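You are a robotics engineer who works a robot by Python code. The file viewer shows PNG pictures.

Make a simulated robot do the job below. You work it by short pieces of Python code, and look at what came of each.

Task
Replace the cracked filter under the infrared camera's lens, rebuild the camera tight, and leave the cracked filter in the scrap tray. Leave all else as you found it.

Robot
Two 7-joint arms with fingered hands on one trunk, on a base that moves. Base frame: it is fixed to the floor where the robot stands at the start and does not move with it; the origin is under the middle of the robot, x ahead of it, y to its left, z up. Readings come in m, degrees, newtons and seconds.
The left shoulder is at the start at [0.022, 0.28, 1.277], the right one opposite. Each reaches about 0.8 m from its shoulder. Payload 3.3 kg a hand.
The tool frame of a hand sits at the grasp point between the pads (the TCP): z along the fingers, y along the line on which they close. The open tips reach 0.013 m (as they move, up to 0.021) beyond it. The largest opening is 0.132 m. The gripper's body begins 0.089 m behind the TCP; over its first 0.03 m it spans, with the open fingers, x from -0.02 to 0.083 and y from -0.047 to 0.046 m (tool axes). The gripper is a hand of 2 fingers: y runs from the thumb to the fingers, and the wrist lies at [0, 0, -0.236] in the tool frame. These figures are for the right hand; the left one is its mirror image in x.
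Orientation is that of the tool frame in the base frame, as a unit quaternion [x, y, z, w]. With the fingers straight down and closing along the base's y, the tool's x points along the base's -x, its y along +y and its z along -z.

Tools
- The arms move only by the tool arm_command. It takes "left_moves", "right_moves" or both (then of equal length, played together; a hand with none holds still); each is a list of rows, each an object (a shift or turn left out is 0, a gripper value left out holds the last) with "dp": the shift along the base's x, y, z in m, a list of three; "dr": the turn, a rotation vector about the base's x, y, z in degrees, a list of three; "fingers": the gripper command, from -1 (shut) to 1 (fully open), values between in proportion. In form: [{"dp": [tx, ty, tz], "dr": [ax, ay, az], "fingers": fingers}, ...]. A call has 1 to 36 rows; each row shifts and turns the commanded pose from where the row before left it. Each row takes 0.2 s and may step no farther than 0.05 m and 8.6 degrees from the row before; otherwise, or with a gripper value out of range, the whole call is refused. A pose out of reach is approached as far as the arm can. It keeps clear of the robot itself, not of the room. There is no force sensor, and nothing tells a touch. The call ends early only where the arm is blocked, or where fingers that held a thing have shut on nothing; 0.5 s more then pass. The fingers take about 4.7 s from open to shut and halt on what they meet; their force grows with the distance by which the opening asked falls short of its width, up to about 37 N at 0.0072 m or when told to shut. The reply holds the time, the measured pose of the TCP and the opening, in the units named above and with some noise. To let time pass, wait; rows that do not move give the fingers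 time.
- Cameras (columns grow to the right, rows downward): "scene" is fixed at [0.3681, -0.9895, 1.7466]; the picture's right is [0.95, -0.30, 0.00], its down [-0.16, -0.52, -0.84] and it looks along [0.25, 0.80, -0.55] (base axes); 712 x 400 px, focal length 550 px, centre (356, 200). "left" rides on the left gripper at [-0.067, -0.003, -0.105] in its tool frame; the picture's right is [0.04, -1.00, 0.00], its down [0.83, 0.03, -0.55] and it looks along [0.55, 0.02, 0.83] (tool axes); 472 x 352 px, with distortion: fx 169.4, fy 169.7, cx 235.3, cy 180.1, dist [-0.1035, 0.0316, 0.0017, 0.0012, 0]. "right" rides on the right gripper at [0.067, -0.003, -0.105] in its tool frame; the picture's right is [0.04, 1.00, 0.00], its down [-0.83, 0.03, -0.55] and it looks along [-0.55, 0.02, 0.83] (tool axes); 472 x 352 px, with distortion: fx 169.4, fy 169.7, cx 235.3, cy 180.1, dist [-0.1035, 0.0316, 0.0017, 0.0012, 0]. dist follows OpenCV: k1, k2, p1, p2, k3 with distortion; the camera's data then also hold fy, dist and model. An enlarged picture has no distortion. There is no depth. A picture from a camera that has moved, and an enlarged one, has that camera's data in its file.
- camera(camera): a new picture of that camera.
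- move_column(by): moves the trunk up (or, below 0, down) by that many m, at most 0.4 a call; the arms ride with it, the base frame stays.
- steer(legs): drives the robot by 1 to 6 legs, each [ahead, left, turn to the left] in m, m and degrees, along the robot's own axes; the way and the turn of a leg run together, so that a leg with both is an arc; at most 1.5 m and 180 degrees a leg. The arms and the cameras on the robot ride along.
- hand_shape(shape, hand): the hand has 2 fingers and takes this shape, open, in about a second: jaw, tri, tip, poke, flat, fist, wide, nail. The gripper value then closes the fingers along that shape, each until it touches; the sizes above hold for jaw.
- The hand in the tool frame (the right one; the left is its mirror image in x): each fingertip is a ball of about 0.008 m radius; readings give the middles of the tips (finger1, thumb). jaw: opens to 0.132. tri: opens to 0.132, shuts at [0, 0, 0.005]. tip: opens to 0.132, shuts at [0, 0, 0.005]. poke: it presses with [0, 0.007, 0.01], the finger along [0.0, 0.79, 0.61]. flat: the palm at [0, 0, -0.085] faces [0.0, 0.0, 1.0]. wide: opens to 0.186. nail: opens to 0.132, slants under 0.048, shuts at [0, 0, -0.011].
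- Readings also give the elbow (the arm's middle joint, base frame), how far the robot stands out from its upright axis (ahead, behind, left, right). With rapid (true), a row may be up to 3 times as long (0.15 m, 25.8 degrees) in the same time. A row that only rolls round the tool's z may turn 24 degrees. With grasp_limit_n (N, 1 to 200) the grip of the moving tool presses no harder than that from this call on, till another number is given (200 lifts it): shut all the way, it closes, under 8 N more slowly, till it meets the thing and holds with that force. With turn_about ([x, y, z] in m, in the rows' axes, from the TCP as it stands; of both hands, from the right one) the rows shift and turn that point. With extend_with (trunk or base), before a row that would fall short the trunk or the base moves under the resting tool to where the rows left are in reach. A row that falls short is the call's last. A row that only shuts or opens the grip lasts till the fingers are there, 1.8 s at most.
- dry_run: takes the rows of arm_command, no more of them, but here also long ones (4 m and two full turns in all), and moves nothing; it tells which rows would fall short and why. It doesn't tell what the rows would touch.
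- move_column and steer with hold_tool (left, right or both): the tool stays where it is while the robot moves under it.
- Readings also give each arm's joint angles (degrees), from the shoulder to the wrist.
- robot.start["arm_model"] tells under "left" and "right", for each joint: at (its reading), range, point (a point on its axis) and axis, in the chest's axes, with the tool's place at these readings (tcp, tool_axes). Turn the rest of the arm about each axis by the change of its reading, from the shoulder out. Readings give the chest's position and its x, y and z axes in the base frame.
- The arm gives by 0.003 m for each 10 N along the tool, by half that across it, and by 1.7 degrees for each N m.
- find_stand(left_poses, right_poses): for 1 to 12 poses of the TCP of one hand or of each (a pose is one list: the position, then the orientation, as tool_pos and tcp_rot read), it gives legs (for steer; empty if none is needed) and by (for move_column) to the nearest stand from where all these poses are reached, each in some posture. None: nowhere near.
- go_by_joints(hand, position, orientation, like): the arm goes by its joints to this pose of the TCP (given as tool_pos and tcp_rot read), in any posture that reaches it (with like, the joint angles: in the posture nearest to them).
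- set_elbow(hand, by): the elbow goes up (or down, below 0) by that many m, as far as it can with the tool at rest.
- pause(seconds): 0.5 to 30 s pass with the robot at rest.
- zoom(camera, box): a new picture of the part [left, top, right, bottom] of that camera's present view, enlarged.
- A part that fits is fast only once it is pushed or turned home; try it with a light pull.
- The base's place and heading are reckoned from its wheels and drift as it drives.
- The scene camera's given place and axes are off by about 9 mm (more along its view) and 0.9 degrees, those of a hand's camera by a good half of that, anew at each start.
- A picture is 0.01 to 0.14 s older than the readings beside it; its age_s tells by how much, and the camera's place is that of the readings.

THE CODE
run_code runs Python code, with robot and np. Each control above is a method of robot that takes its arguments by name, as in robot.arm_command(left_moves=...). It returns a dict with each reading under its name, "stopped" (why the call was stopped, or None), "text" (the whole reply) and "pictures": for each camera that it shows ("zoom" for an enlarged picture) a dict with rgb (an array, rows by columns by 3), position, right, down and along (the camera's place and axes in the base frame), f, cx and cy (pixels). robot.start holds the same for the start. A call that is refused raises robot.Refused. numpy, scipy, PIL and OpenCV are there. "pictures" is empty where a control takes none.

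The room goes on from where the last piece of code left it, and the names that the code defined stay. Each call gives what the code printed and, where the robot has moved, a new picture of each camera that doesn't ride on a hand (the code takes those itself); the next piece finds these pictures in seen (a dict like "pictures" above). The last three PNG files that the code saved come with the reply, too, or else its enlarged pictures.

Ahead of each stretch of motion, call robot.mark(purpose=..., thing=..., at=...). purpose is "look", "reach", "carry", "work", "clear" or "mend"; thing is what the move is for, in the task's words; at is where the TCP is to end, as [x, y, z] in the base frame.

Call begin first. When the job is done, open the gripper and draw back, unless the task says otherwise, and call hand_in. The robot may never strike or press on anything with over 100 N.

Request:
begin()

```text
The code runs in /workdir/runs/start0.
clock: 0.0
left_tool_pos: [0.3793, 0.4224, 1.1356]
left_tcp_rot: [0.001, 1.0, 0.0, 0.0]
left_gripper_width: 0.1319
left_shape: jaw
left_fingertips: [[-0.0005, 0.0744, 0.0047], [0.0006, -0.075, 0.0049]]
left_joint angles: [-26.3, 145.2, 18.1, 99.3, -58.1, 42.5, -135.3]
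left_elbow: [0.1566, 0.4403, 1.4817]
right_tool_pos: [0.284, 0.0026, 1.1458]
right_tcp_rot: [0.0, 1.0, -0.001, -0.001]
right_gripper_width: 0.132
right_shape: jaw
right_fingertips: [[0.0003, 0.0737, 0.0054], [0.0004, -0.0739, 0.0052]]
right_joint angles: [126.2, -8.4, -88.4, 92.8, -83.7, 34.9, 103.6]
right_elbow: [0.2492, -0.2113, 1.4436]
trunk travel left (down, up): [-0.558, 0.202]
robot x, y, heading: [0.0019, 0.0012, 0.1]
stands out: [0.47, 0.28, 0.514, 0.337]
chest position: [0.0076, 0.0013, 1.2772]
chest axes: [[0.9999, 0.0, -0.0126], [0.0, 1.0, -0.0019], [0.0126, 0.0019, 0.9999]]
at 0 s; pictures: scene
```

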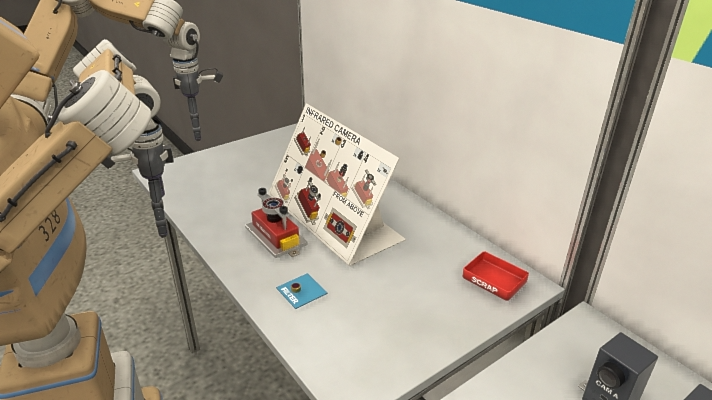

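```python
from PIL import Image
def save(p,name):
    Image.fromarray(p['rgb']).save(name)
r=robot.zoom(camera="scene",box=[270,95,410,270]); save(r['pictures']['zoom'],'a.png'); print(r['text'], r['pictures']['zoom']['rgb'].shape)
r=robot.zoom(camera="scene",box=[230,175,330,265]); save(r['pictures']['zoom'],'b.png')
r=robot.zoom(camera="scene",box=[265,260,345,320]); save(r['pictures']['zoom'],'c.png')
print(robot.start.keys())
print(robot.start['arm_model'])
```

```text
2.29 times; it has an f, cx and cy of its own (400, 712, 3)
dict_keys(['stopped', 'text', 'clock', 'left_tool_pos', 'left_tcp_rot', 'left_gripper_width', 'left_shape', 'left_fingertips', 'left_joint angles', 'left_elbow', 'right_tool_pos', 'right_tcp_rot', 'right_gripper_width', 'right_shape', 'right_fingertips', 'right_joint angles', 'right_elbow', 'trunk travel left (down, up)', 'robot x, y, heading', 'stands out', 'chest position', 'chest axes', 'pictures', 'arm_model'])
{'left': {'at': [-26.31, 145.23, 18.11, 99.31, -58.12, 42.54, -135.29], 'range': [[-66.0, 170.0], [-23.0, 147.0], [-147.0, 147.0], [2.0, 144.0], [-84.0, 84.0], [-115.0, 115.0], [-172.0, 172.0]], 'point': [[0.0158, 0.2118, 0.0013], [0.0158, 0.2778, 0.0015], [0.0474, 0.3275, 0.066], [0.1475, 0.4363, 0.2092], [0.3323, 0.383, 0.1542], [0.3669, 0.4171, 0.1027], [0.3678, 0.4173, 0.0477]], 'axis': [[0.0, -1.0, -0.0019], [0.8978, 0.0008, -0.4403], [-0.3617, -0.5689, -0.7386], [0.0404, 0.7819, -0.6221], [-0.5077, -0.5202, -0.6868], [-0.7094, 0.7047, -0.0093], [-0.0169, -0.0039, 0.9998]], 'slides': [False, False, False, False, False, False, False], 'tcp': [0.3709, 0.418, -0.1336], 'tool_axes': [[-0.9999, 0.0017, -0.0169], [0.0016, 1.0, 0.0039], [0.0169, 0.0039, -0.9998]]}, 'right': {'at': [126.25, -8.36, -88.38, 92.77, -83.71, 34.89, 103.62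], 'range': [[-66.0, 170.0], [-23.0, 147.0], [-147.0, 147.0], [2.0, 144.0], [-84.0, 84.0], [-115.0, 115.0], [-172.0, 172.0]], 'point': [[0.0158, -0.2166, 0.0005], [0.0158, -0.2826, 0.0004], [0.0854, -0.27, 0.0518], [0.2438, -0.2126, 0.1698], [0.2321, -0.0129, 0.1685], [0.2723, -0.0032, 0.1111], [0.2731, -0.0031, 0.0561]], 'axis': [[0.0, -1.0, -0.0019], [0.5939, 0.0015, -0.8045], [0.796, 0.1443, 0.5879], [-0.5904, -0.0294, 0.8066], [0.7886, 0.192, 0.5842], [-0.2357, 0.9718, -0.0012], [0.0148, 0.0023, -0.9999]], 'slides': [False, False, False, False, False, False, False], 'tcp': [0.2758, -0.0027, -0.1252], 'tool_axes': [[-0.9999, -0.0002, -0.0148], [-0.0002, 1.0, 0.0023], [0.0148, 0.0023, -0.9999]]}}
at 0 s; pictures: a.png, b.png, c.png
```

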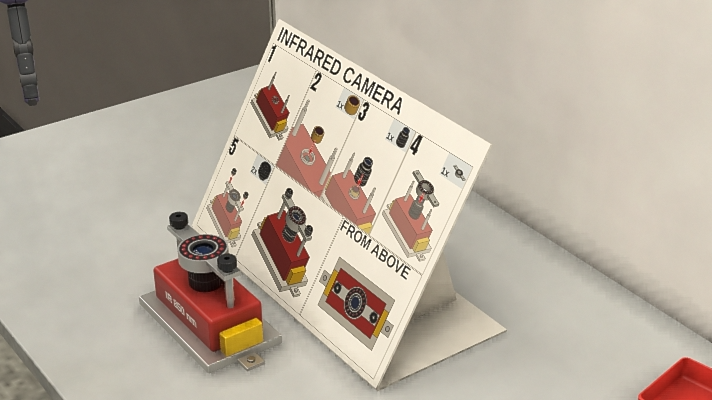

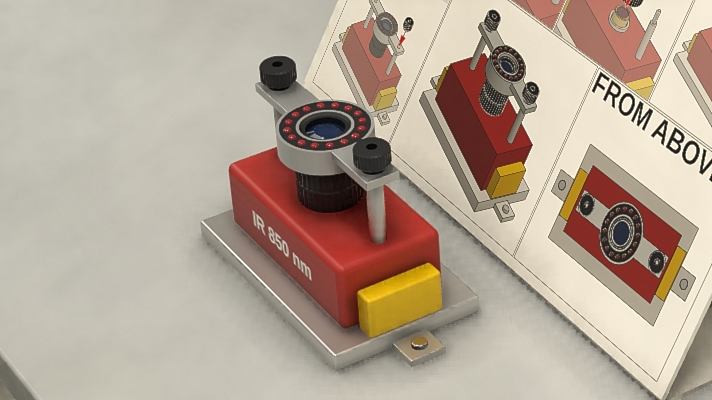

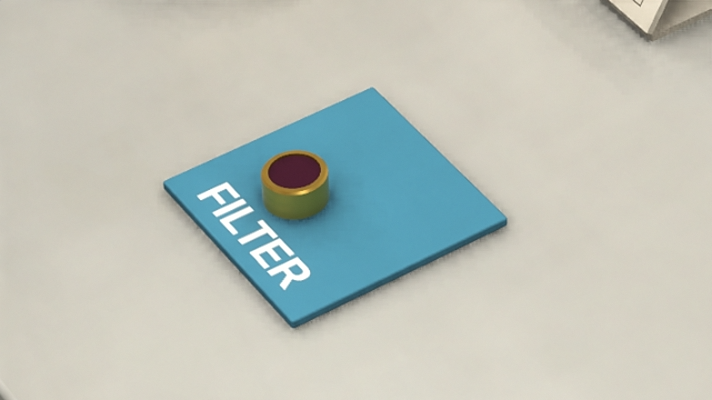

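```python
r=robot.zoom(camera="scene",box=[285,105,360,180]); save(r['pictures']['zoom'],'a.png'); print(r['text'])
r=robot.zoom(camera="scene",box=[320,135,400,210]); save(r['pictures']['zoom'],'b.png')
r=robot.zoom(camera="scene",box=[265,150,340,225]); save(r['pictures']['zoom'],'c.png')
```

```text
5.33 times; it has an f, cx and cy of its own
at 0 s; pictures: a.png, b.png, c.png
```

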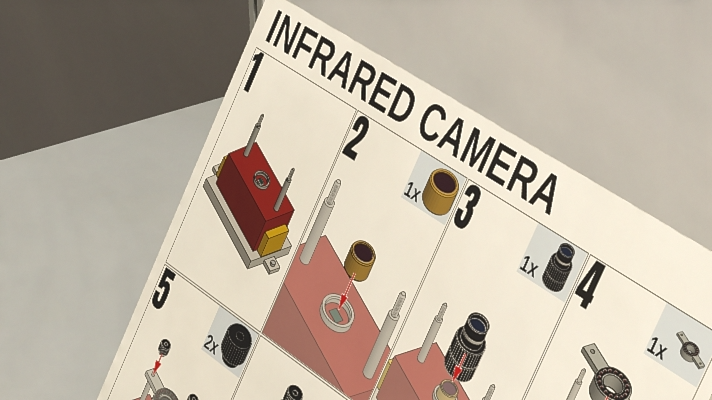

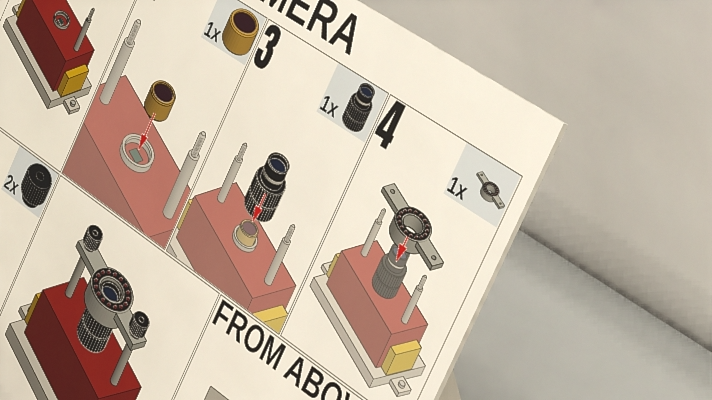

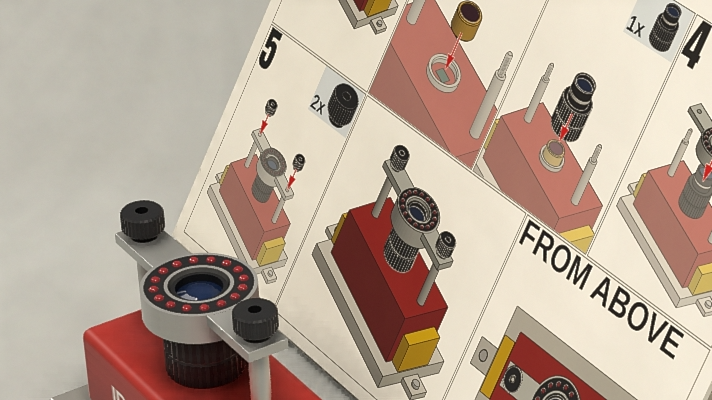

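```python
for c,n in (("left",'a.png'),("right",'b.png')):
    r=robot.camera(camera=c); p=r['pictures'][c]; Image.fromarray(p['rgb']).resize((944,704),Image.LANCZOS).save(n); print({k:v for k,v in p.items() if k!='rgb'})
r=robot.zoom(camera="scene",box=[440,235,550,315]); save(r['pictures']['zoom'],'c.png')
print({k:v for k,v in r['pictures']['zoom'].items() if k!='rgb'})
```

```text
{'position': array([0.4448, 0.4198, 1.2393]), 'right': array([-4.250e-02, -9.991e-01,  8.000e-04]), 'down': array([-0.8331,  0.0359,  0.5519]), 'along': array([-0.5515,  0.0228, -0.8338]), 'f': 169.4, 'cx': 235.3, 'cy': 180.1, 'fy': 169.7, 'dist': array([-0.1035,  0.0316,  0.0017,  0.0012,  0.    ]), 'model': 'radial', 'age_s': 0.042}
{'position': array([ 0.2169, -0.002 ,  1.2509]), 'right': array([-0.0416,  0.9992, -0.0017]), 'down': array([0.8322, 0.0356, 0.5533]), 'along': array([ 0.5529,  0.0216, -0.833 ]), 'f': 169.4, 'cx': 235.3, 'cy': 180.1, 'fy': 169.7, 'dist': array([-0.1035,  0.0316,  0.0017,  0.0012,  0.    ]), 'model': 'radial', 'age_s': 0.033}
{'position': array([ 0.3681, -0.9895,  1.7466]), 'right': array([ 0.9536, -0.3009,  0.    ]), 'down': array([-0.1648, -0.5221, -0.8368]), 'along': array([ 0.2518,  0.798 , -0.5475]), 'f': 2747.5, 'cx': -339.0, 'cy': -175.0, 'age_s': 0.021}
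at 0 s; pictures: a.png, b.png, c.png
```

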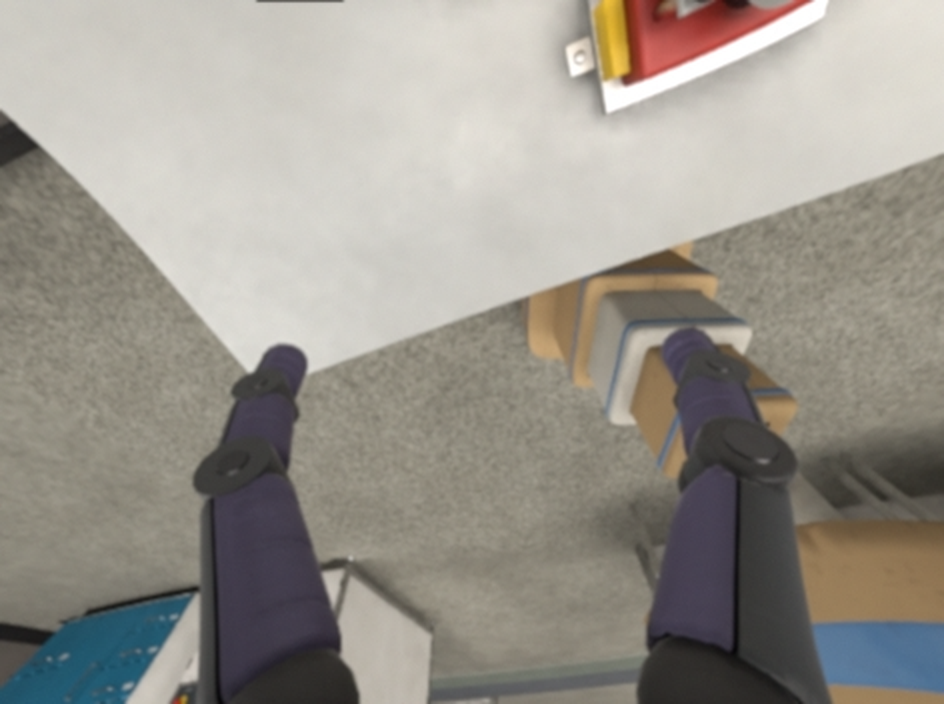

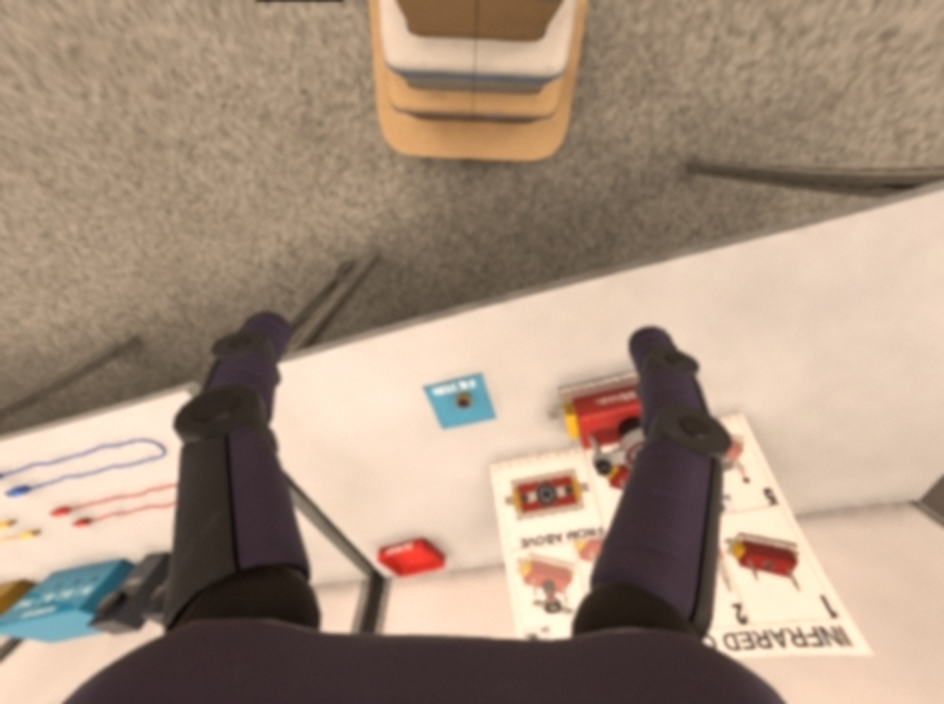

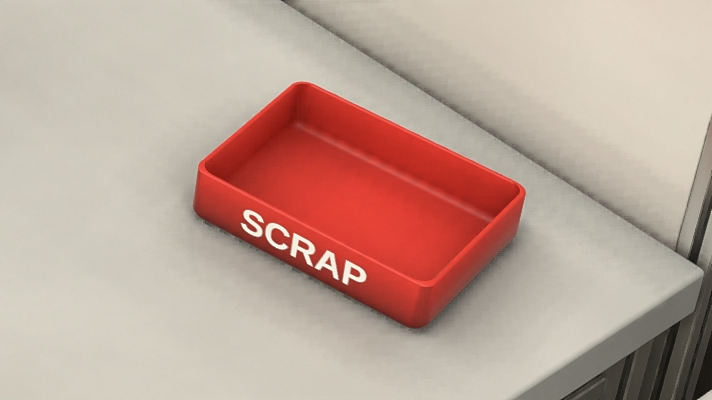

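```python
import cv2
from scipy.spatial.transform import Rotation as R
Z={}
def zm(cam,box,key,name=None):
    r=robot.zoom(camera=cam,box=[float(b) for b in box]); p=r['pictures']['zoom']; Z[key]=p
    if name: save(p,name)
    return p
def ray(p,u,v):
    if 'dist' in p and p['dist'] is not None and np.any(np.array(p['dist'])!=0):
        K=np.array([[p['f'],0,p['cx']],[0,p.get('fy',p['f']),p['cy']],[0,0,1]])
        x,y=cv2.undistortPointsIter(np.array([[[u,v]]],float),K,np.array(p['dist']),None,None,(3,100,1e-9))[0,0]
    else:
        x=(u-p['cx'])/p['f']; y=(v-p['cy'])/p.get('fy',p['f'])
    d=np.array(p['along'])+x*np.array(p['right'])+y*np.array(p['down'])
    return np.array(p['position']),d/np.linalg.norm(d)
def onz(p,u,v,z):
    o,d=ray(p,u,v); return o+d*(z-o[2])/d[2]
def tri(*obs):
    A=np.zeros((3,3));b=np.zeros(3);rs=[]
    for p,u,v in obs:
        o,d=ray(p,u,v);M=np.eye(3)-np.outer(d,d);A+=M;b+=M@o;rs.append((o,M))
    X=np.linalg.solve(A,b)
    return X,[round(float(np.linalg.norm(M@(X-o))),4) for o,M in rs]
def proj(p,X):
    d=np.array(X)-np.array(p['position']); x=d@p['right']/(d@p['along']); y=d@p['down']/(d@p['along'])
    if 'dist' in p and p['dist'] is not None and np.any(np.array(p['dist'])!=0):
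        k1,k2,p1,p2,k3=p['dist']; r2=x*x+y*y; s=1+k1*r2+k2*r2*r2+k3*r2**3
        x,y=x*s+2*p1*x*y+p2*(r2+2*x*x), y*s+p1*(r2+2*y*y)+2*p2*x*y
    return np.array([p['cx']+p['f']*x,p['cy']+p.get('fy',p['f'])*y])
p=zm('right',[265,170,345,250],'r0','a.png'); print({k:v for k,v in p.items() if k!='rgb'},p['rgb'].shape)
p=zm('right',[195,175,265,225],'r1','b.png')
p=zm('left',[275,0,425,80],'l0','c.png');print({k:v for k,v in p.items() if k!='rgb'})
```

```text
{'position': array([ 0.2169, -0.002 ,  1.2509]), 'right': array([-0.0416,  0.9992, -0.0017]), 'down': array([0.8322, 0.0356, 0.5533]), 'along': array([ 0.5529,  0.0216, -0.833 ]), 'f': 708.1, 'cx': -67.6, 'cy': 44.2, 'age_s': 0.033} (351, 472, 3)
{'position': array([0.4448, 0.4198, 1.2393]), 'right': array([-4.250e-02, -9.991e-01,  8.000e-04]), 'down': array([-0.8331,  0.0359,  0.5519]), 'along': array([-0.5515,  0.0228, -0.8338]), 'f': 484.9, 'cx': -118.3, 'cy': 566.4, 'age_s': 0.042}
at 0 s; pictures: a.png, b.png, c.png
```

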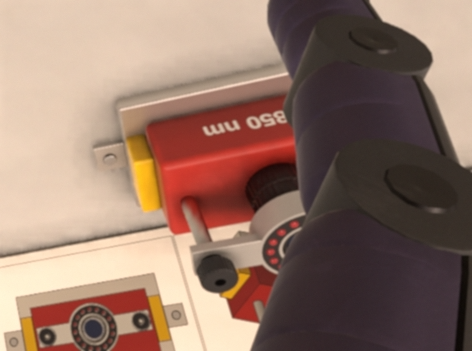

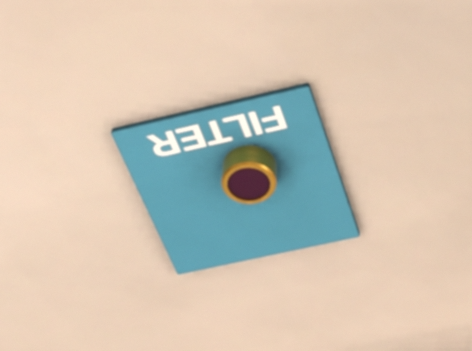

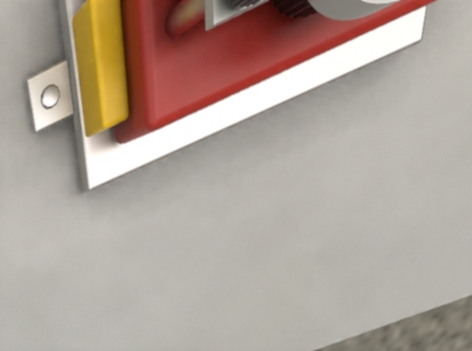

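```python
s0=zm('scene',[230,175,330,265],'s0'); s1=zm('scene',[265,260,345,320],'s1'); s2=zm('scene',[440,235,550,315],'s2'); s3=zm('scene',[270,95,410,270],'s3')
r0,r1,l0=Z['r0'],Z['r1'],Z['l0']
np.set_printoptions(precision=4,suppress=True)
print('nutR',tri((s0,372,146),(r0,219,282)))
print('bolt',tri((s0,419,342),(r0,110,158)))
print('plate corner near right',tri((s0,336,358),(r0,118,103),(l0,423,39)))
print('plate corner near left',tri((s0,202,222),(l0,89,188)))
print('filter top',tri((s1,295,171),(r1,249,184)))
print('pad',tri((s1,164,183),(r1,309,85)),tri((s1,293,322),(r1,112,131)),tri((s1,507,220),(r1,178,273)),tri((s1,373,88),(r1,359,235)))
```

```text
nutR (array([0.5446, 0.1707, 0.9778]), [0.0117, 0.0117])
bolt (array([0.5595, 0.1361, 0.8579]), [0.0121, 0.0121])
plate corner near right (array([0.514 , 0.1294, 0.8631]), [0.015, 0.0091, 0.0118])
plate corner near left (array([0.4588, 0.2876, 0.8516]), [0.0107, 0.0107])
filter top (array([ 0.5351, -0.0041,  0.8665]), [0.0114, 0.0114])
pad (array([0.4917, 0.0203, 0.851 ]), [0.0114, 0.0114]) (array([ 0.5207, -0.0648,  0.8518]), [0.0107, 0.0107]) (array([ 0.604 , -0.0366,  0.8532]), [0.0116, 0.0116]) (array([0.5748, 0.0478, 0.8536]), [0.012, 0.012])
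at 0 s; pictures: 015_zoom.png, 016_zoom.png, 017_zoom.png
```

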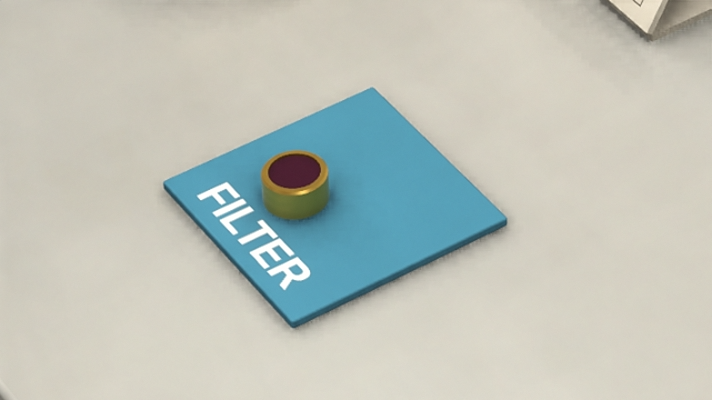

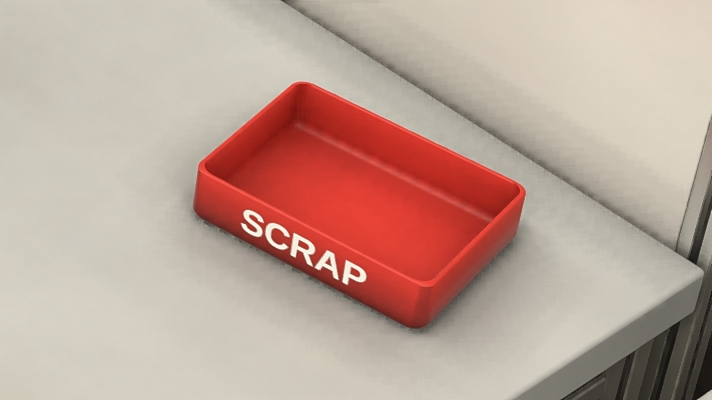

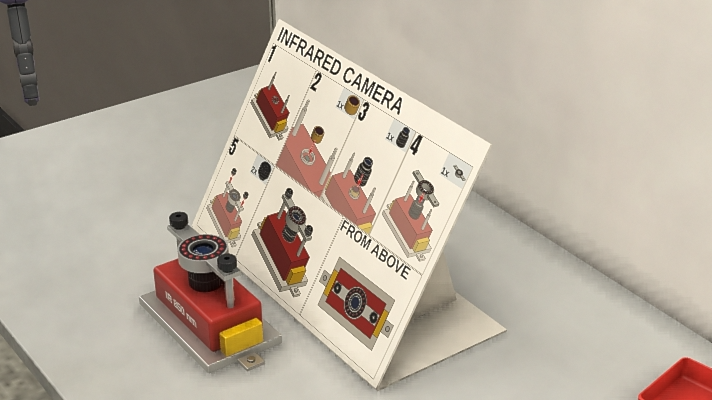

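```python
st=robot.start
def tips(rd,h):
    Rm=R.from_quat(rd[h+'_tcp_rot']).as_matrix()
    return [np.array(rd[h+'_tool_pos'])+Rm@np.array(t) for t in rd[h+'_fingertips']]
sc=st['pictures']['scene']
for h in('left','right'):
    for t in tips(st,h): print(h,t,proj(sc,t))
p=zm('scene',[140,95,258,161],'sL','a.png'); print([proj(p,t) for t in tips(st,'left')])
p=zm('scene',[100,185,218,251],'sR','b.png'); print([proj(p,t) for t in tips(st,'right')])
print(robot.camera(camera='scene').keys())
```

```text
left [0.3799 0.4968 1.1309] [199.0408 105.4016]
left [0.3786 0.3474 1.1307] [202.7506 127.993 ]
right [0.2837 0.0763 1.1403] [166.1531 183.3683]
right [ 0.2836 -0.0713  1.1407] [168.0085 221.8701]
[array([356.2319,  63.6074]), array([378.616 , 199.9205])]
[array([399.1923,  -8.953 ]), array([410.3878, 223.3606])]
dict_keys(['stopped', 'text', 'taken', 'pictures'])
at 0 s; pictures: a.png, b.png
```

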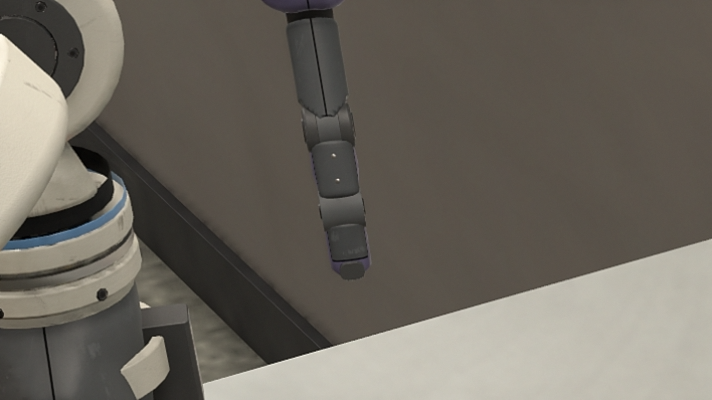

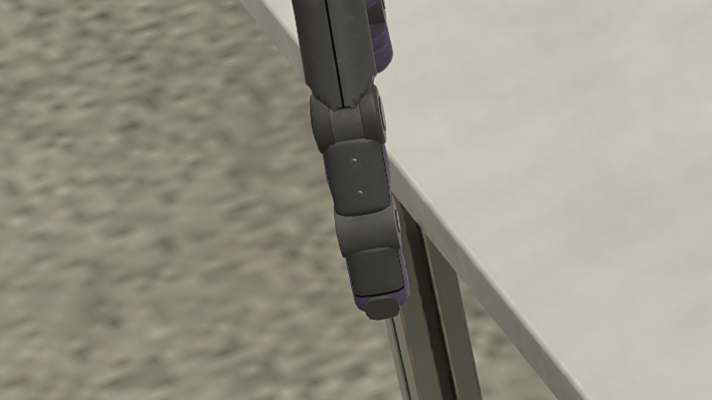

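```python
from PIL import ImageDraw
def mark(p,pts,name,scale=1,circ=None):
    im=Image.fromarray(p['rgb']); 
    if scale!=1: im=im.resize((im.width*scale,im.height*scale),Image.BICUBIC)
    d=ImageDraw.Draw(im)
    for X in pts:
        u,v=(proj(p,X)+0.5)*scale-0.5
        d.line([u-5,v,u+5,v],fill=(0,255,0)); d.line([u,v-5,u,v+5],fill=(0,255,0))
        if circ:
            o=np.array(p['position']); a=np.array(X)-o; L=np.linalg.norm(a); a/=L
            e1=np.cross(a,[0.3,0.2,1]);e1/=np.linalg.norm(e1);e2=np.cross(a,e1)
            rr=circ*L/np.sqrt(L*L-circ*circ)
            for t in np.linspace(0,2*np.pi,60):
                uu,vv=(proj(p,np.array(X)+rr*(np.cos(t)*e1+np.sin(t)*e2))+0.5)*scale-0.5
                d.point([uu,vv],fill=(0,255,0))
    if name: im.save(name)
    return im
def side(ims,name):
    W=sum(i.width for i in ims);H=max(i.height for i in ims);o=Image.new('RGB',(W,H));x=0
    for i in ims:o.paste(i,(x,0));x+=i.width
    o.save(name)
a=zm('right',[95,140,175,200],'rt0');b=zm('right',[285,145,365,205],'rt1')
side([mark(a,tips(st,'right'),None,1,0.008),mark(b,tips(st,'right'),None,1,0.008)],'a.png')
a=zm('left',[100,150,180,210],'lt0');b=zm('left',[305,145,385,205],'lt1')
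side([mark(a,tips(st,'left'),None,1,0.008),mark(b,tips(st,'left'),None,1,0.008)],'b.png')
```

```text
at 0 s; pictures: a.png, b.png
```

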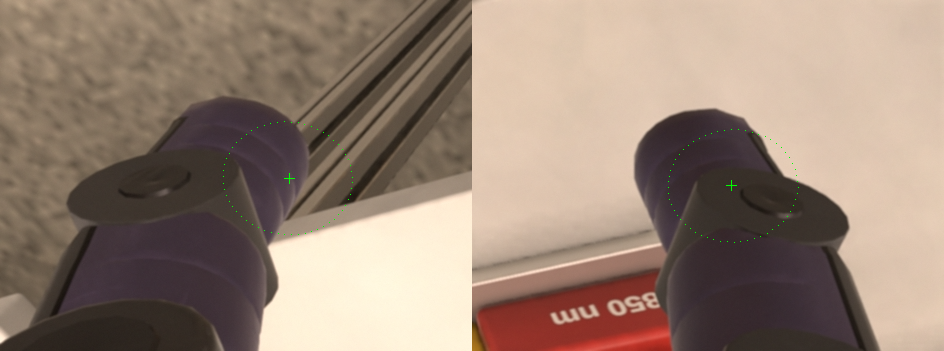

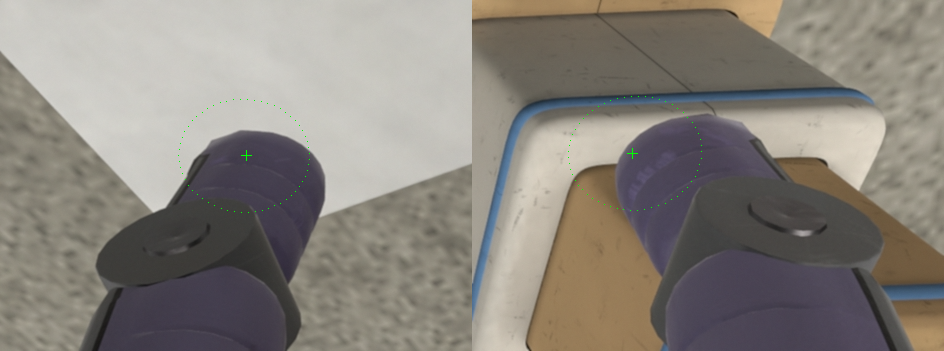

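```python
from scipy.optimize import least_squares
CAM={}  # key -> camera name
for k in Z: CAM[k]={'s':'scene','r':'right','l':'left'}[k[0]]
CAL={'scene':np.zeros(6),'left':np.zeros(6),'right':np.zeros(6)}
def orth(p):
    M=np.array([p['right'],p['down'],p['along']]).T; U,_,Vt=np.linalg.svd(M); return U@Vt
def corr(p,c):
    M=orth(p); q=dict(p); q['position']=np.array(p['position'])+M@c[:3]
    M2=M@R.from_rotvec(c[3:]).as_matrix(); q['right'],q['down'],q['along']=M2.T; return q
def C(k): return corr(Z[k],CAL[{'s':'scene','r':'right','l':'left'}[k[0]]])
tl,tr=tips(st,'left'),tips(st,'right')
KN=[('sL',tl[1],351,258,5),('sR',tr[1],380,291,5),('sR',tr[0],368,48,6),
    ('rt0',tr[1],241,153,7),('rt1',tr[0],700-472,165,7),('lt0',tl[0],259,187,7),('lt1',tl[1],683-472,172,7)]
OB=[('nutR','s0',372,146,2),('nutR','r0',219,282,2),('boltR','s0',419,342,1.5),('boltR','r0',110,158,1.5),
 ('pNR','s0',336,358,3),('pNR','r0',118,103,3),('pNR','l0',423,39,3),('pNL','s0',202,222,3),('pNL','l0',89,188,2),
 ('fil','s1',295,171,1.5),('fil','r1',249,184,1.5),('p1','s1',164,183,2),('p1','r1',309,85,2),('p2','s1',293,322,2),('p2','r1',112,131,2),
 ('p3','s1',507,220,2),('p3','r1',178,273,2),('p4','s1',373,88,2),('p4','r1',359,235,2)]
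P={}
def bundle():
    names=sorted({o[0] for o in OB})
    x0=np.concatenate([CAL['scene'],CAL['left'],CAL['right']]+[tri(*[(C(o[1]),o[2],o[3]) for o in OB if o[0]==n])[0] for n in names])
    def res(x):
        cal={'s':x[:6],'l':x[6:12],'r':x[12:18]}; pts=dict(zip(names,x[18:].reshape(-1,3))); cc={}
        def g(k):
            if k not in cc: cc[k]=corr(Z[k],cal[k[0]])
            return cc[k]
        out=[x[:3]/0.008,x[3:6]/np.radians(0.8),x[6:9]/0.004,x[9:12]/np.radians(0.4),x[12:15]/0.004,x[15:18]/np.radians(0.4)]
        for k,X,u,v,s in KN: out.append((proj(g(k),X)-[u,v])/s)
        for n,k,u,v,s in OB: out.append((proj(g(k),pts[n])-[u,v])/s)
        return np.concatenate(out)
    so=least_squares(res,x0,x_scale=0.01)
    CAL['scene'],CAL['left'],CAL['right']=so.x[:6],so.x[6:12],so.x[12:18]
    P.update(dict(zip(names,so.x[18:].reshape(-1,3))))
    return so
so=bundle(); print(so.cost, so.fun.round(1))
for k,v in CAL.items(): print(k,v[:3]*1000,np.degrees(v[3:]))
for k,v in P.items(): print(k,v)
```

```text
7.64376822552929 [-0.2 -0.8  0.3  1.1  0.7 -0.4 -0.8 -1.   1.1 -0.6 -1.   0.4  1.4  0.7
  0.5 -0.5 -0.3  0.3  0.3  0.1 -0.5 -0.5  0.1  0.8  0.4  0.5  0.3 -0.5
 -0.1 -0.8  0.1  0.4 -0.   0.1  0.   0.1 -0.1  0.2  0.1  0.2 -0.4  0.3
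 -0.4  1.2 -0.3  0.1  0.2 -0.   0.   0.1  0.1 -0.2 -0.1 -0.2  0.1 -0.2
 -0.1 -0.2 -0.1  0.2  0.1  0.3  0.1 -0.1 -0.1 -0.2  0.1 -0.1 -0.1 -0.2]
scene [-1.9321 -6.6989  2.2478] [ 0.8528  0.5324 -0.3263]
left [-3.047  -3.9498  4.3968] [-0.2474 -0.405   0.1745]
right [5.5934 2.7259 2.0528] [-0.2112 -0.1133  0.1236]
boltR [0.57   0.1457 0.869 ]
fil [0.5439 0.0053 0.8782]
nutR [0.5568 0.1827 0.9857]
p1 [0.5003 0.0293 0.8638]
p2 [ 0.529  -0.0549  0.8639]
p3 [ 0.6132 -0.0269  0.8644]
p4 [0.5844 0.0573 0.865 ]
pNL [0.4664 0.301  0.8724]
pNR [0.5194 0.1405 0.8723]
at 0 s; pictures: none, as the robot has not moved
```

```python
Z['sc']=sc
rr=robot.camera(camera='right')['pictures']['right']; Z['rfull0']=rr
TZ=0.862
print('nutL',onz(C('s0'),278,64,0.9857),'ring',onz(C('s0'),325,124,0.975))
print('tray rim',[onz(C('s2'),u,v,TZ+0.03) for u,v in[(300,81),(197,168),(428,288),(527,188)]])
print('tray bottom',[onz(C('s2'),u,v,TZ) for u,v in[(194,213),(420,329),(518,232)]])
print('table',[onz(C('sc'),u,v,TZ) for u,v in[(133,168),(312,399),(565,289),(400,398),(300,125)]])
print('card bottom right',onz(C('s3'),378,388,TZ),'foot',onz(C('s3'),507,329,TZ))
print('card bottom left',onz(C('rfull0'),745/2,414/2,TZ),'br',onz(C('rfull0'),491/2,464/2,TZ))
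print('card top left',tri((C('s3'),279,19),(C('rfull0'),871/2,654/2)))
X=tri((C('s3'),279,19),(C('rfull0'),871/2,654/2))[0]
print('card top right',onz(C('s3'),490,144,X[2]))
p=zm('scene',[268,150,318,205],'sx','a.png')
Image.fromarray(p['rgb']).resize((1424,800),Image.LANCZOS).save('a.png')
```

```text
nutL [0.5208 0.2883 0.9857] ring [0.5378 0.2305 0.975 ]
tray rim [array([ 1.0283, -0.0224,  0.892 ]), array([ 0.9456, -0.0696,  0.892 ]), array([ 1.008 , -0.1797,  0.892 ]), array([ 1.0923, -0.1306,  0.892 ])]
tray bottom [array([ 0.9482, -0.0688,  0.862 ]), array([ 1.0116, -0.1756,  0.862 ]), array([ 1.0945, -0.1288,  0.862 ])]
table [array([0.1604, 0.753 , 0.862 ]), array([ 0.5057, -0.3056,  0.862 ]), array([ 1.1664, -0.1801,  0.862 ]), array([ 0.6682, -0.3539,  0.862 ]), array([0.7636, 0.9267, 0.862 ])]
card bottom right [0.6952 0.0616 0.862 ] foot [0.875  0.1222 0.862 ]
card bottom left [0.5675 0.4679 0.862 ] br [0.6973 0.0571 0.862 ]
card top left (array([0.6957, 0.4927, 1.1296]), [0.0004, 0.0004])
card top right [0.8294 0.0992 1.1296]
at 0 s; pictures: a.png
```

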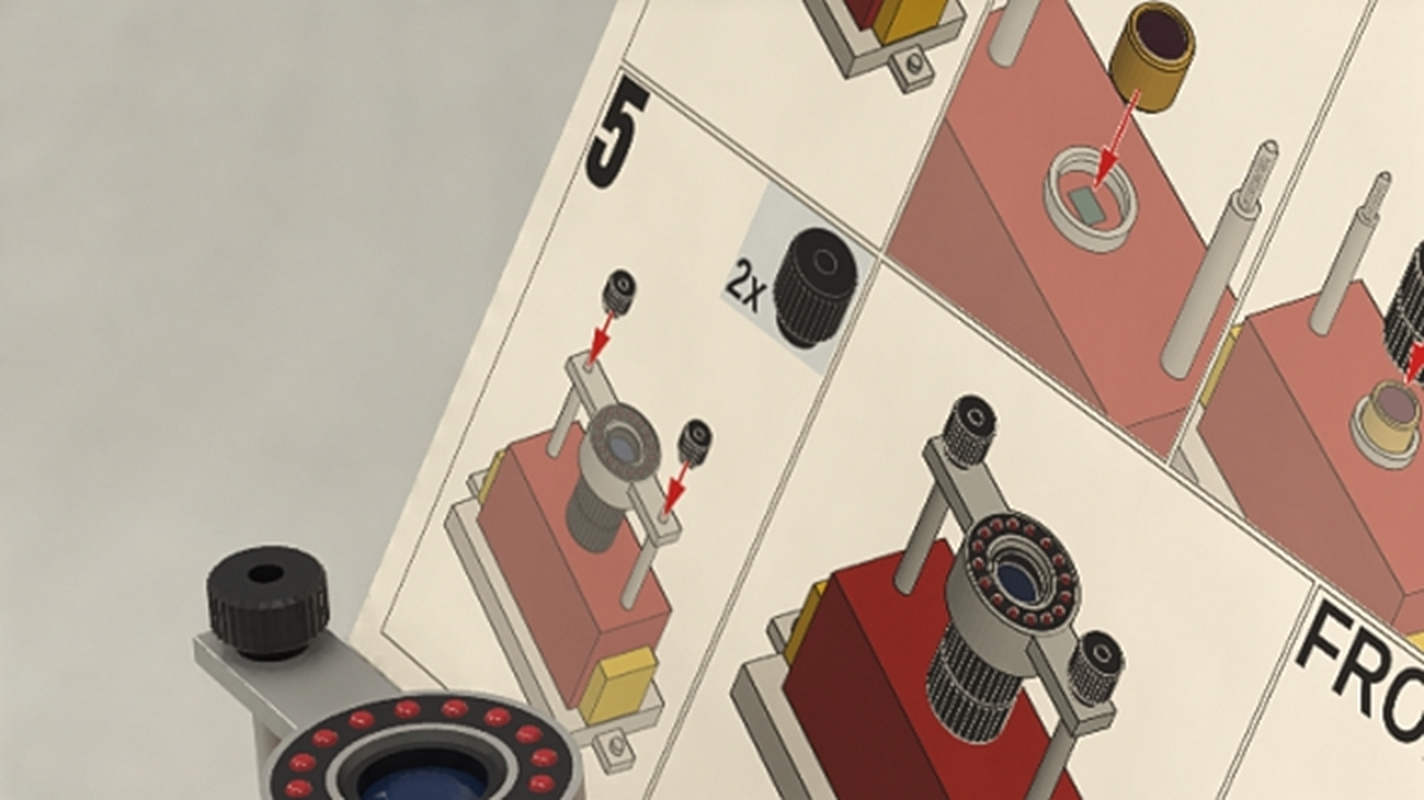

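```python
def Rz(a): return R.from_rotvec([0,0,np.radians(a)])
DOWN=R.from_quat([0,1,0,0])
def Q(yaw,tilt=0): # tilt: fingers lean forward (along yaw heading)
    return Rz(yaw)*R.from_rotvec([0,-np.radians(tilt),0])*DOWN
def pose(p,r): return [float(v) for v in p]+[float(v) for v in r.as_quat()]
cam_poses=[[0.557,0.183,0.98],[0.521,0.288,0.98],[0.538,0.233,0.92],[0.538,0.233,1.05],[0.544,0.005,0.875]]
print('R cam',robot.find_stand(right_poses=[pose(p,Q(18)) for p in cam_poses])['text'])
print('L cam',robot.find_stand(left_poses=[pose(p,Q(18)) for p in cam_poses])['text'])
for t in (0,30,45,60):
    print('R tray',t,robot.find_stand(right_poses=[pose([1.0,-0.11,0.885],Q(18,t))])['text'])
    print('R tray + Lcam',t,robot.find_stand(right_poses=[pose([1.0,-0.11,0.885],Q(18,t))],left_poses=[pose(p,Q(18)) for p in cam_poses])['text'])
    print('R tray + Rcam',t,robot.find_stand(right_poses=[pose([1.0,-0.11,0.885],Q(0,t))]+[pose(p,Q(18)) for p in cam_poses])['text'])
```

```text
R cam legs: [[0.15, 0.3, 0.0]]
by: 0.0
L cam legs: [[0.15, -0.075, 0.0]]
by: 0.0
R tray 0 legs: [[0.3, 0.0, 0.0], [0.0, 0.0, 60.0]]
by: -0.1
R tray + Lcam 0 legs: None
by: None
R tray + Rcam 0 legs: [[0.3, -0.15, 0.0], [0.0, 0.0, 90.0]]
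by: 0.1
R tray 30 legs: [[0.3, 0.0, 0.0], [0.0, 0.0, 30.0]]
by: -0.1
R tray + Lcam 30 legs: None
by: None
R tray + Rcam 30 legs: [[0.225, -0.075, 0.0], [0.0, 0.0, 60.0]]
by: 0.0
R tray 45 legs: [[0.3, 0.0, 0.0], [0.0, 0.0, 15.0]]
by: -0.2
R tray + Lcam 45 legs: None
by: None
R tray + Rcam 45 legs: [[0.15, 0.0, 0.0], [0.0, 0.0, 60.0]]
by: 0.0
R tray 60 legs: [[0.3, 0.075, 0.0], [0.0, 0.0, 15.0]]
by: -0.1
R tray + Lcam 60 legs: [[0.225, -0.225, 0.0], [0.0, 0.0, 30.0]]
by: -0.1
R tray + Rcam 60 legs: [[0.15, 0.15, 0.0], [0.0, 0.0, 30.0]]
by: -0.2
at 0 s; pictures: scene
```

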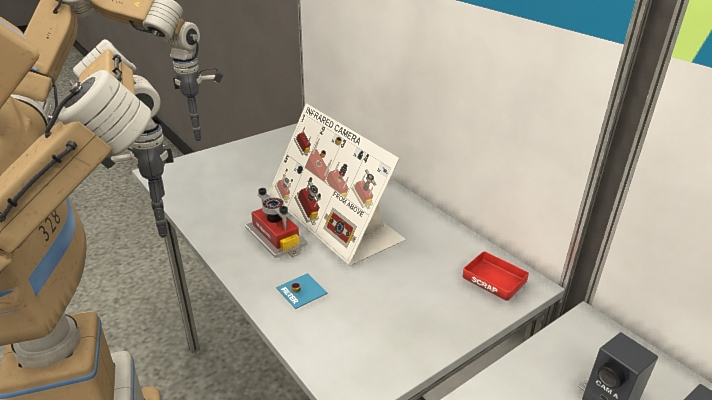

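```python
pts=[[0.15*np.cos(a),0.15*np.sin(a),TZ] for a in np.radians(np.arange(0,360,15))]+[[0.2*np.cos(a),0.2*np.sin(a),TZ] for a in np.radians(np.arange(0,360,15))]+[[0,0,z] for z in np.arange(0.5,1.4,0.1)]
mark(C('sc'),pts,'a.png',2)
AM=st['arm_model']['right']
def fk(q):
    Rm=np.eye(3);t=np.zeros(3);pts=[]
    for i in range(7):
        a=np.array(AM['axis'][i]);a=a/np.linalg.norm(a);pt=np.array(AM['point'][i])
        pts.append(Rm@pt+t)
        Ri=R.from_rotvec(a*np.radians(q[i]-AM['at'][i])).as_matrix()
        t=t+Rm@(pt-Ri@pt);Rm=Rm@Ri
    return Rm@np.array(AM['tcp'])+t,Rm@np.array(AM['tool_axes']).T,pts
print(fk(AM['at'])[:2])
nv=np.array([0.949,0.315,0]);tv=np.array([-0.315,0.949,0])
def rel(stand,p,r):
    x,y,h,dz=stand; return Rz(-h).apply(np.array(p)-[x,y,dz]),Rz(-h)*r
def dry(stand,seq):
    p0=np.array(st['right_tool_pos']);r0_=R.from_quat(st['right_tcp_rot']);rows=[]
    for p,r in seq:
        p,r=rel(stand,p,r); rows.append({'dp':list(map(float,p-p0)),'dr':list(map(float,np.degrees((r*r0_.inv()).as_rotvec())))});p0,r0_=p,r
    return robot.dry_run(right_moves=rows)
stand=(0.19,0.0,60,0.05)
seq=[([0.557,0.183,1.05],Q(60)),([0.557,0.183,0.98],Q(60)),([0.521,0.288,0.98],Q(60)),([0.538,0.233,0.92],Q(108)),([0.544,0.005,1.0],Q(60)),([0.544,0.005,0.875],Q(60)),([0.7,-0.1,1.0],Q(20)),([0.99,-0.09,0.95],Q(0,30)),([0.99,-0.09,0.885],Q(0,30))]
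r=dry(stand,seq);print(r['text']);print(r.keys())
```

```text
(array([ 0.2758, -0.0027, -0.1252]), array([[-0.9999, -0.0002,  0.0148],
       [-0.0002,  1.    ,  0.0023],
       [-0.0148,  0.0023, -0.9999]]))
right hand would fall short: row 5, 6 (row 5: joint 4 at its end (1 is at the shoulder); short by 0.058 m and 11.0 degrees; another posture of the arm reaches the last pose; with extend_with the robot looks for a place from which the rows are in reach)
right fingertips at the last pose, as now bent (base frame): [[0.386, -0.705, 0.832], [0.258, -0.779, 0.832]]
dict_keys(['stopped', 'text', 'right hand would fall short', 'right fingertips at the last pose, as now bent (base frame)', 'pictures'])
at 0 s; pictures: scene, a.png
```

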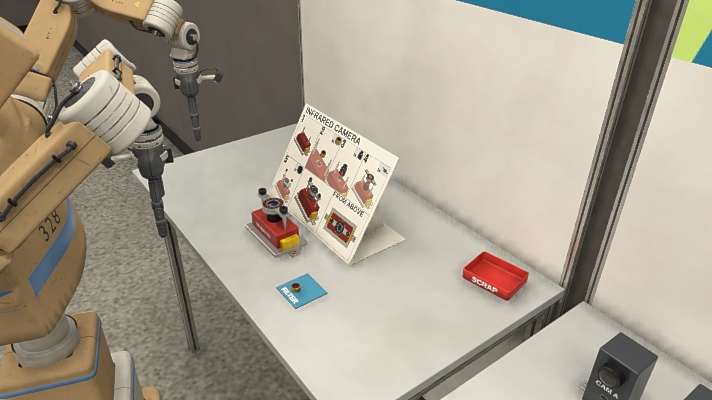

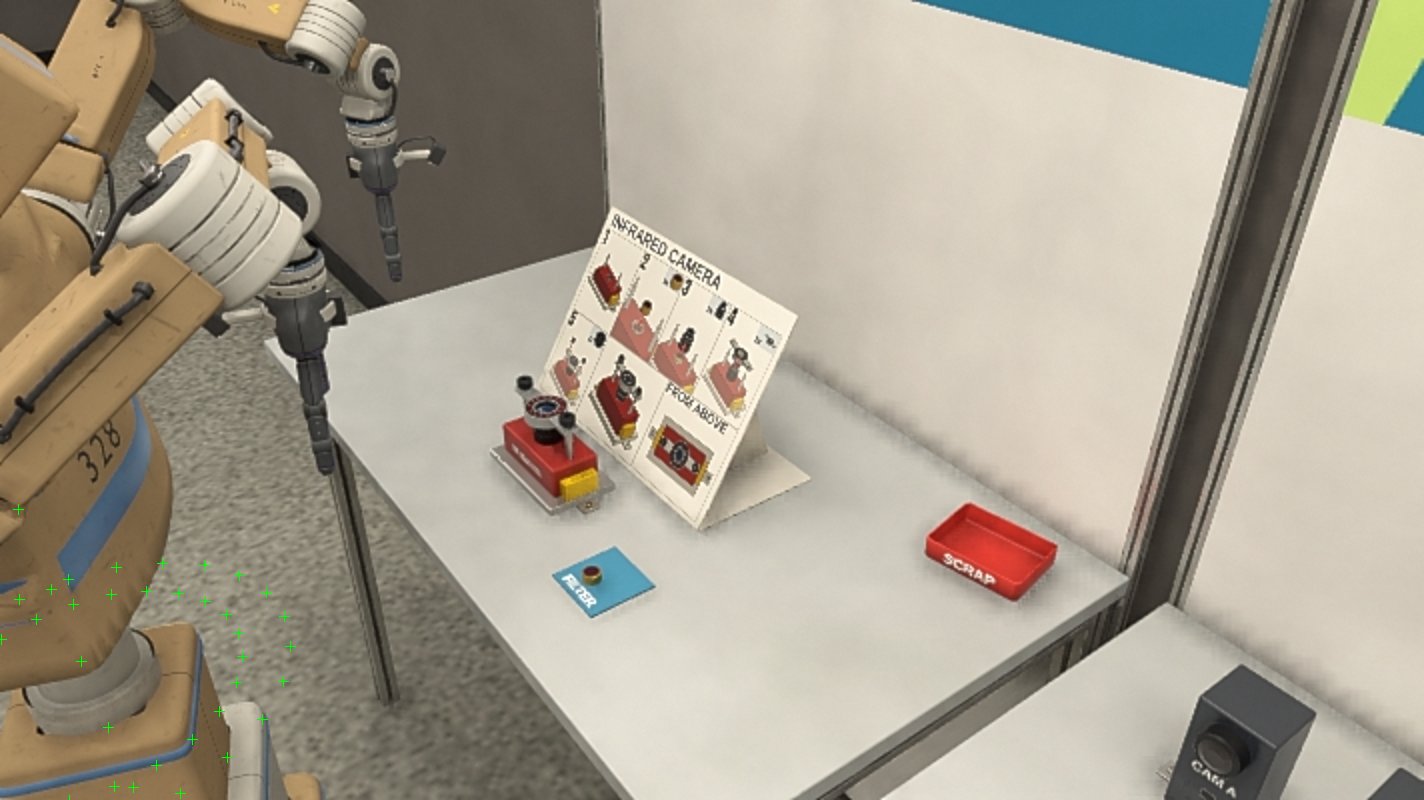

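```python
print(tri((C('sc'),240/2,705/2),(C('rfull0'),565/2,62/2)), tri((C('sc'),188/2,626/2),(C('rfull0'),543/2,36/2)))
def NT(n,t,z): return n*nv+t*tv+np.array([0,0,z])
seq=[([0.557,0.183,1.05],Q(60)),([0.557,0.183,0.98],Q(60)),([0.521,0.288,0.98],Q(60)),([0.538,0.233,0.92],Q(18)),(NT(0.46,-0.05,0.88),Q(18)),([0.544,0.005,0.97],Q(18)),([0.544,0.005,0.875],Q(18)),([0.7,-0.05,0.98],Q(18)),([0.99,-0.09,0.95],Q(5,40)),([0.99,-0.09,0.88],Q(5,40))]
for h in (40,50,60):
  for t in (-0.02,-0.07,-0.12):
    for dz in (0,0.06):
      b=NT(0.16,t,0); stand=(b[0],b[1],h,dz); sh=b+Rz(h).apply([0.022,-0.28,0])
      r=dry(stand,seq); print(h,t,dz,sh[:2].round(2),r.get('right hand would fall short'))
```

```text
(array([0.1087, 0.1271, 0.6655]), [0.0059, 0.0059]) (array([0.1121, 0.0618, 0.8638]), [0.0207, 0.0207])
40 -0.02 0 [ 0.35 -0.17] None
40 -0.02 0.06 [ 0.35 -0.17] None
40 -0.07 0 [ 0.37 -0.22] row 3, 4 (row 3: the arm would meet the robot's body; short by 0.042 m and 0.0 degrees; another posture of the arm reaches the last pose; with extend_with the robot looks for a place from which the rows are in reach)
40 -0.07 0.06 [ 0.37 -0.22] row 3, 4 (row 3: the arm would meet the robot's body; short by 0.045 m and 0.0 degrees; another posture of the arm reaches the last pose; with extend_with the robot looks for a place from which the rows are in reach)
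40 -0.12 0 [ 0.39 -0.26] row 3, 4, 5 (row 3: the arm would meet the robot's body; short by 0.089 m and 0.0 degrees; another posture of the arm reaches the last pose; with extend_with the robot looks for a place from which the rows are in reach)
40 -0.12 0.06 [ 0.39 -0.26] row 3, 4, 5 (row 3: the arm would meet the robot's body; short by 0.095 m and 0.0 degrees; another posture of the arm reaches the last pose; with extend_with the robot looks for a place from which the rows are in reach)
50 -0.02 0 [ 0.39 -0.13] row 6 (row 6: joint 3, 4 at its end (1 is at the shoulder); short by 0.046 m and 0.0 degrees; another posture of the arm reaches the last pose; with extend_with the robot looks for a place from which the rows are in reach)
50 -0.02 0.06 [ 0.39 -0.13] None
50 -0.07 0 [ 0.4  -0.18] None
50 -0.07 0.06 [ 0.4  -0.18] None
50 -0.12 0 [ 0.42 -0.23] row 3, 4 (row 3: the arm would meet the robot's body; short by 0.024 m and 0.0 degrees; another posture of the arm reaches the last pose; with extend_with the robot looks for a place from which the rows are in reach)
50 -0.12 0.06 [ 0.42 -0.23] row 3, 4 (row 3: the arm would meet the robot's body; short by 0.027 m and 0.0 degrees; another posture of the arm reaches the last pose; with extend_with the robot looks for a place from which the rows are in reach)
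60 -0.02 0 [ 0.41 -0.09] row 6, 7, 8, 9, 10 (row 6: joint 3, 4 at its end (1 is at the shoulder); short by 0.13 m and 0.0 degrees; another posture of the arm reaches the last pose; with extend_with the robot looks for a place from which the rows are in reach)
60 -0.02 0.06 [ 0.41 -0.09] row 6 (row 6: joint 3, 4 at its end (1 is at the shoulder); short by 0.061 m and 0.0 degrees; another posture of the arm reaches the last pose; with extend_with the robot looks for a place from which the rows are in reach)
60 -0.07 0 [ 0.43 -0.14] row 6, 7, 8, 9 (row 6: joint 3, 4 at its end (1 is at the shoulder); short by 0.078 m and 0.0 degrees; another posture of the arm reaches the last pose; with extend_with the robot looks for a place from which the rows are in reach)
60 -0.07 0.06 [ 0.43 -0.14] row 6 (row 6: joint 3, 4 at its end (1 is at the shoulder); short by 0.017 m and 0.0 degrees; another posture of the arm reaches the last pose; with extend_with the robot looks for a place from which the rows are in reach)
60 -0.12 0 [ 0.44 -0.18] row 6 (row 6: joint 3, 4 at its end (1 is at the shoulder); short by 0.011 m and 0.0 degrees; another posture of the arm reaches the last pose; with extend_with the robot looks for a place from which the rows are in reach)
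60 -0.12 0.06 [ 0.44 -0.18] None
at 0 s; pictures: scene
```

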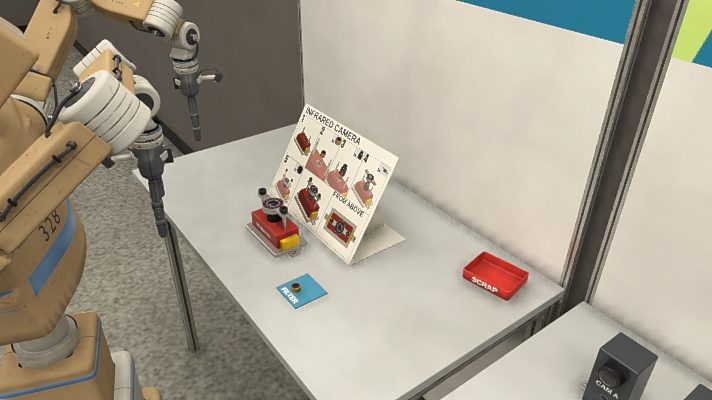

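```python
seqA=[([0.557,0.183,1.05],Q(20)),([0.557,0.183,0.98],Q(20)),([0.557,0.183,0.98],Q(130)),([0.557,0.183,0.98],Q(240)),([0.557,0.183,0.98],Q(130)),([0.521,0.30,1.04],Q(20)),([0.521,0.30,0.98],Q(20)),([0.521,0.30,0.98],Q(130)),([0.521,0.30,0.98],Q(240)),([0.538,0.245,0.915],Q(108)),(NT(0.46,-0.05,0.868),Q(108)),(NT(0.46,0.05,0.868),Q(108)),(NT(0.46,-0.12,0.868),Q(108)),([0.544,0.005,0.95],Q(108)),([0.544,0.0,0.87],Q(108)),([0.6,0.05,0.98],Q(108)),([0.7,-0.05,0.98],Q(60))]
for h,n,t in ((40,0.165,0.0),(40,0.17,-0.015),(43,0.165,-0.02),(36,0.17,0.01)):
    for tilt in (25,33,40):
      b=NT(n,t,0); stand=(b[0],b[1],h,0); sh=b+Rz(h).apply([0.022,-0.28,0])
      r=dry(stand,seqA+[([1.0,-0.10,0.95],Q(5,tilt)),([1.0,-0.10,0.88],Q(5,tilt))]); print(h,n,t,tilt,sh[:2].round(2),(r.get('right hand would fall short') or '')[:110])
```

```text
40 0.165 0.0 25 [ 0.35 -0.15] row 18, 19 (row 18: joint 3 at its end (1 is at the shoulder); short by 0.01 m and 2.0 degrees; the last pose 
40 0.165 0.0 33 [ 0.35 -0.15] 
40 0.165 0.0 40 [ 0.35 -0.15] 
40 0.17 -0.015 25 [ 0.36 -0.16] row 19 (row 19: joint 3 at its end (1 is at the shoulder); short by 0.047 m and 0.0 degrees; the last pose is 
40 0.17 -0.015 33 [ 0.36 -0.16] 
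40 0.17 -0.015 40 [ 0.36 -0.16] 
43 0.165 -0.02 25 [ 0.37 -0.16] row 19 (row 19: joint 3 at its end (1 is at the shoulder); short by 0.012 m and 0.0 degrees; another posture o
43 0.165 -0.02 33 [ 0.37 -0.16] 
43 0.165 -0.02 40 [ 0.37 -0.16] 
36 0.17 0.01 25 [ 0.34 -0.15] row 18, 19 (row 18: joint 3 at its end (1 is at the shoulder); short by 0.03 m and 6.0 degrees; the last pose 
36 0.17 0.01 33 [ 0.34 -0.15] row 19 (row 19: joint 3 at its end (1 is at the shoulder); short by 0.024 m and 0.0 degrees; the last pose is 
36 0.17 0.01 40 [ 0.34 -0.15]
at 0 s; pictures: scene
```

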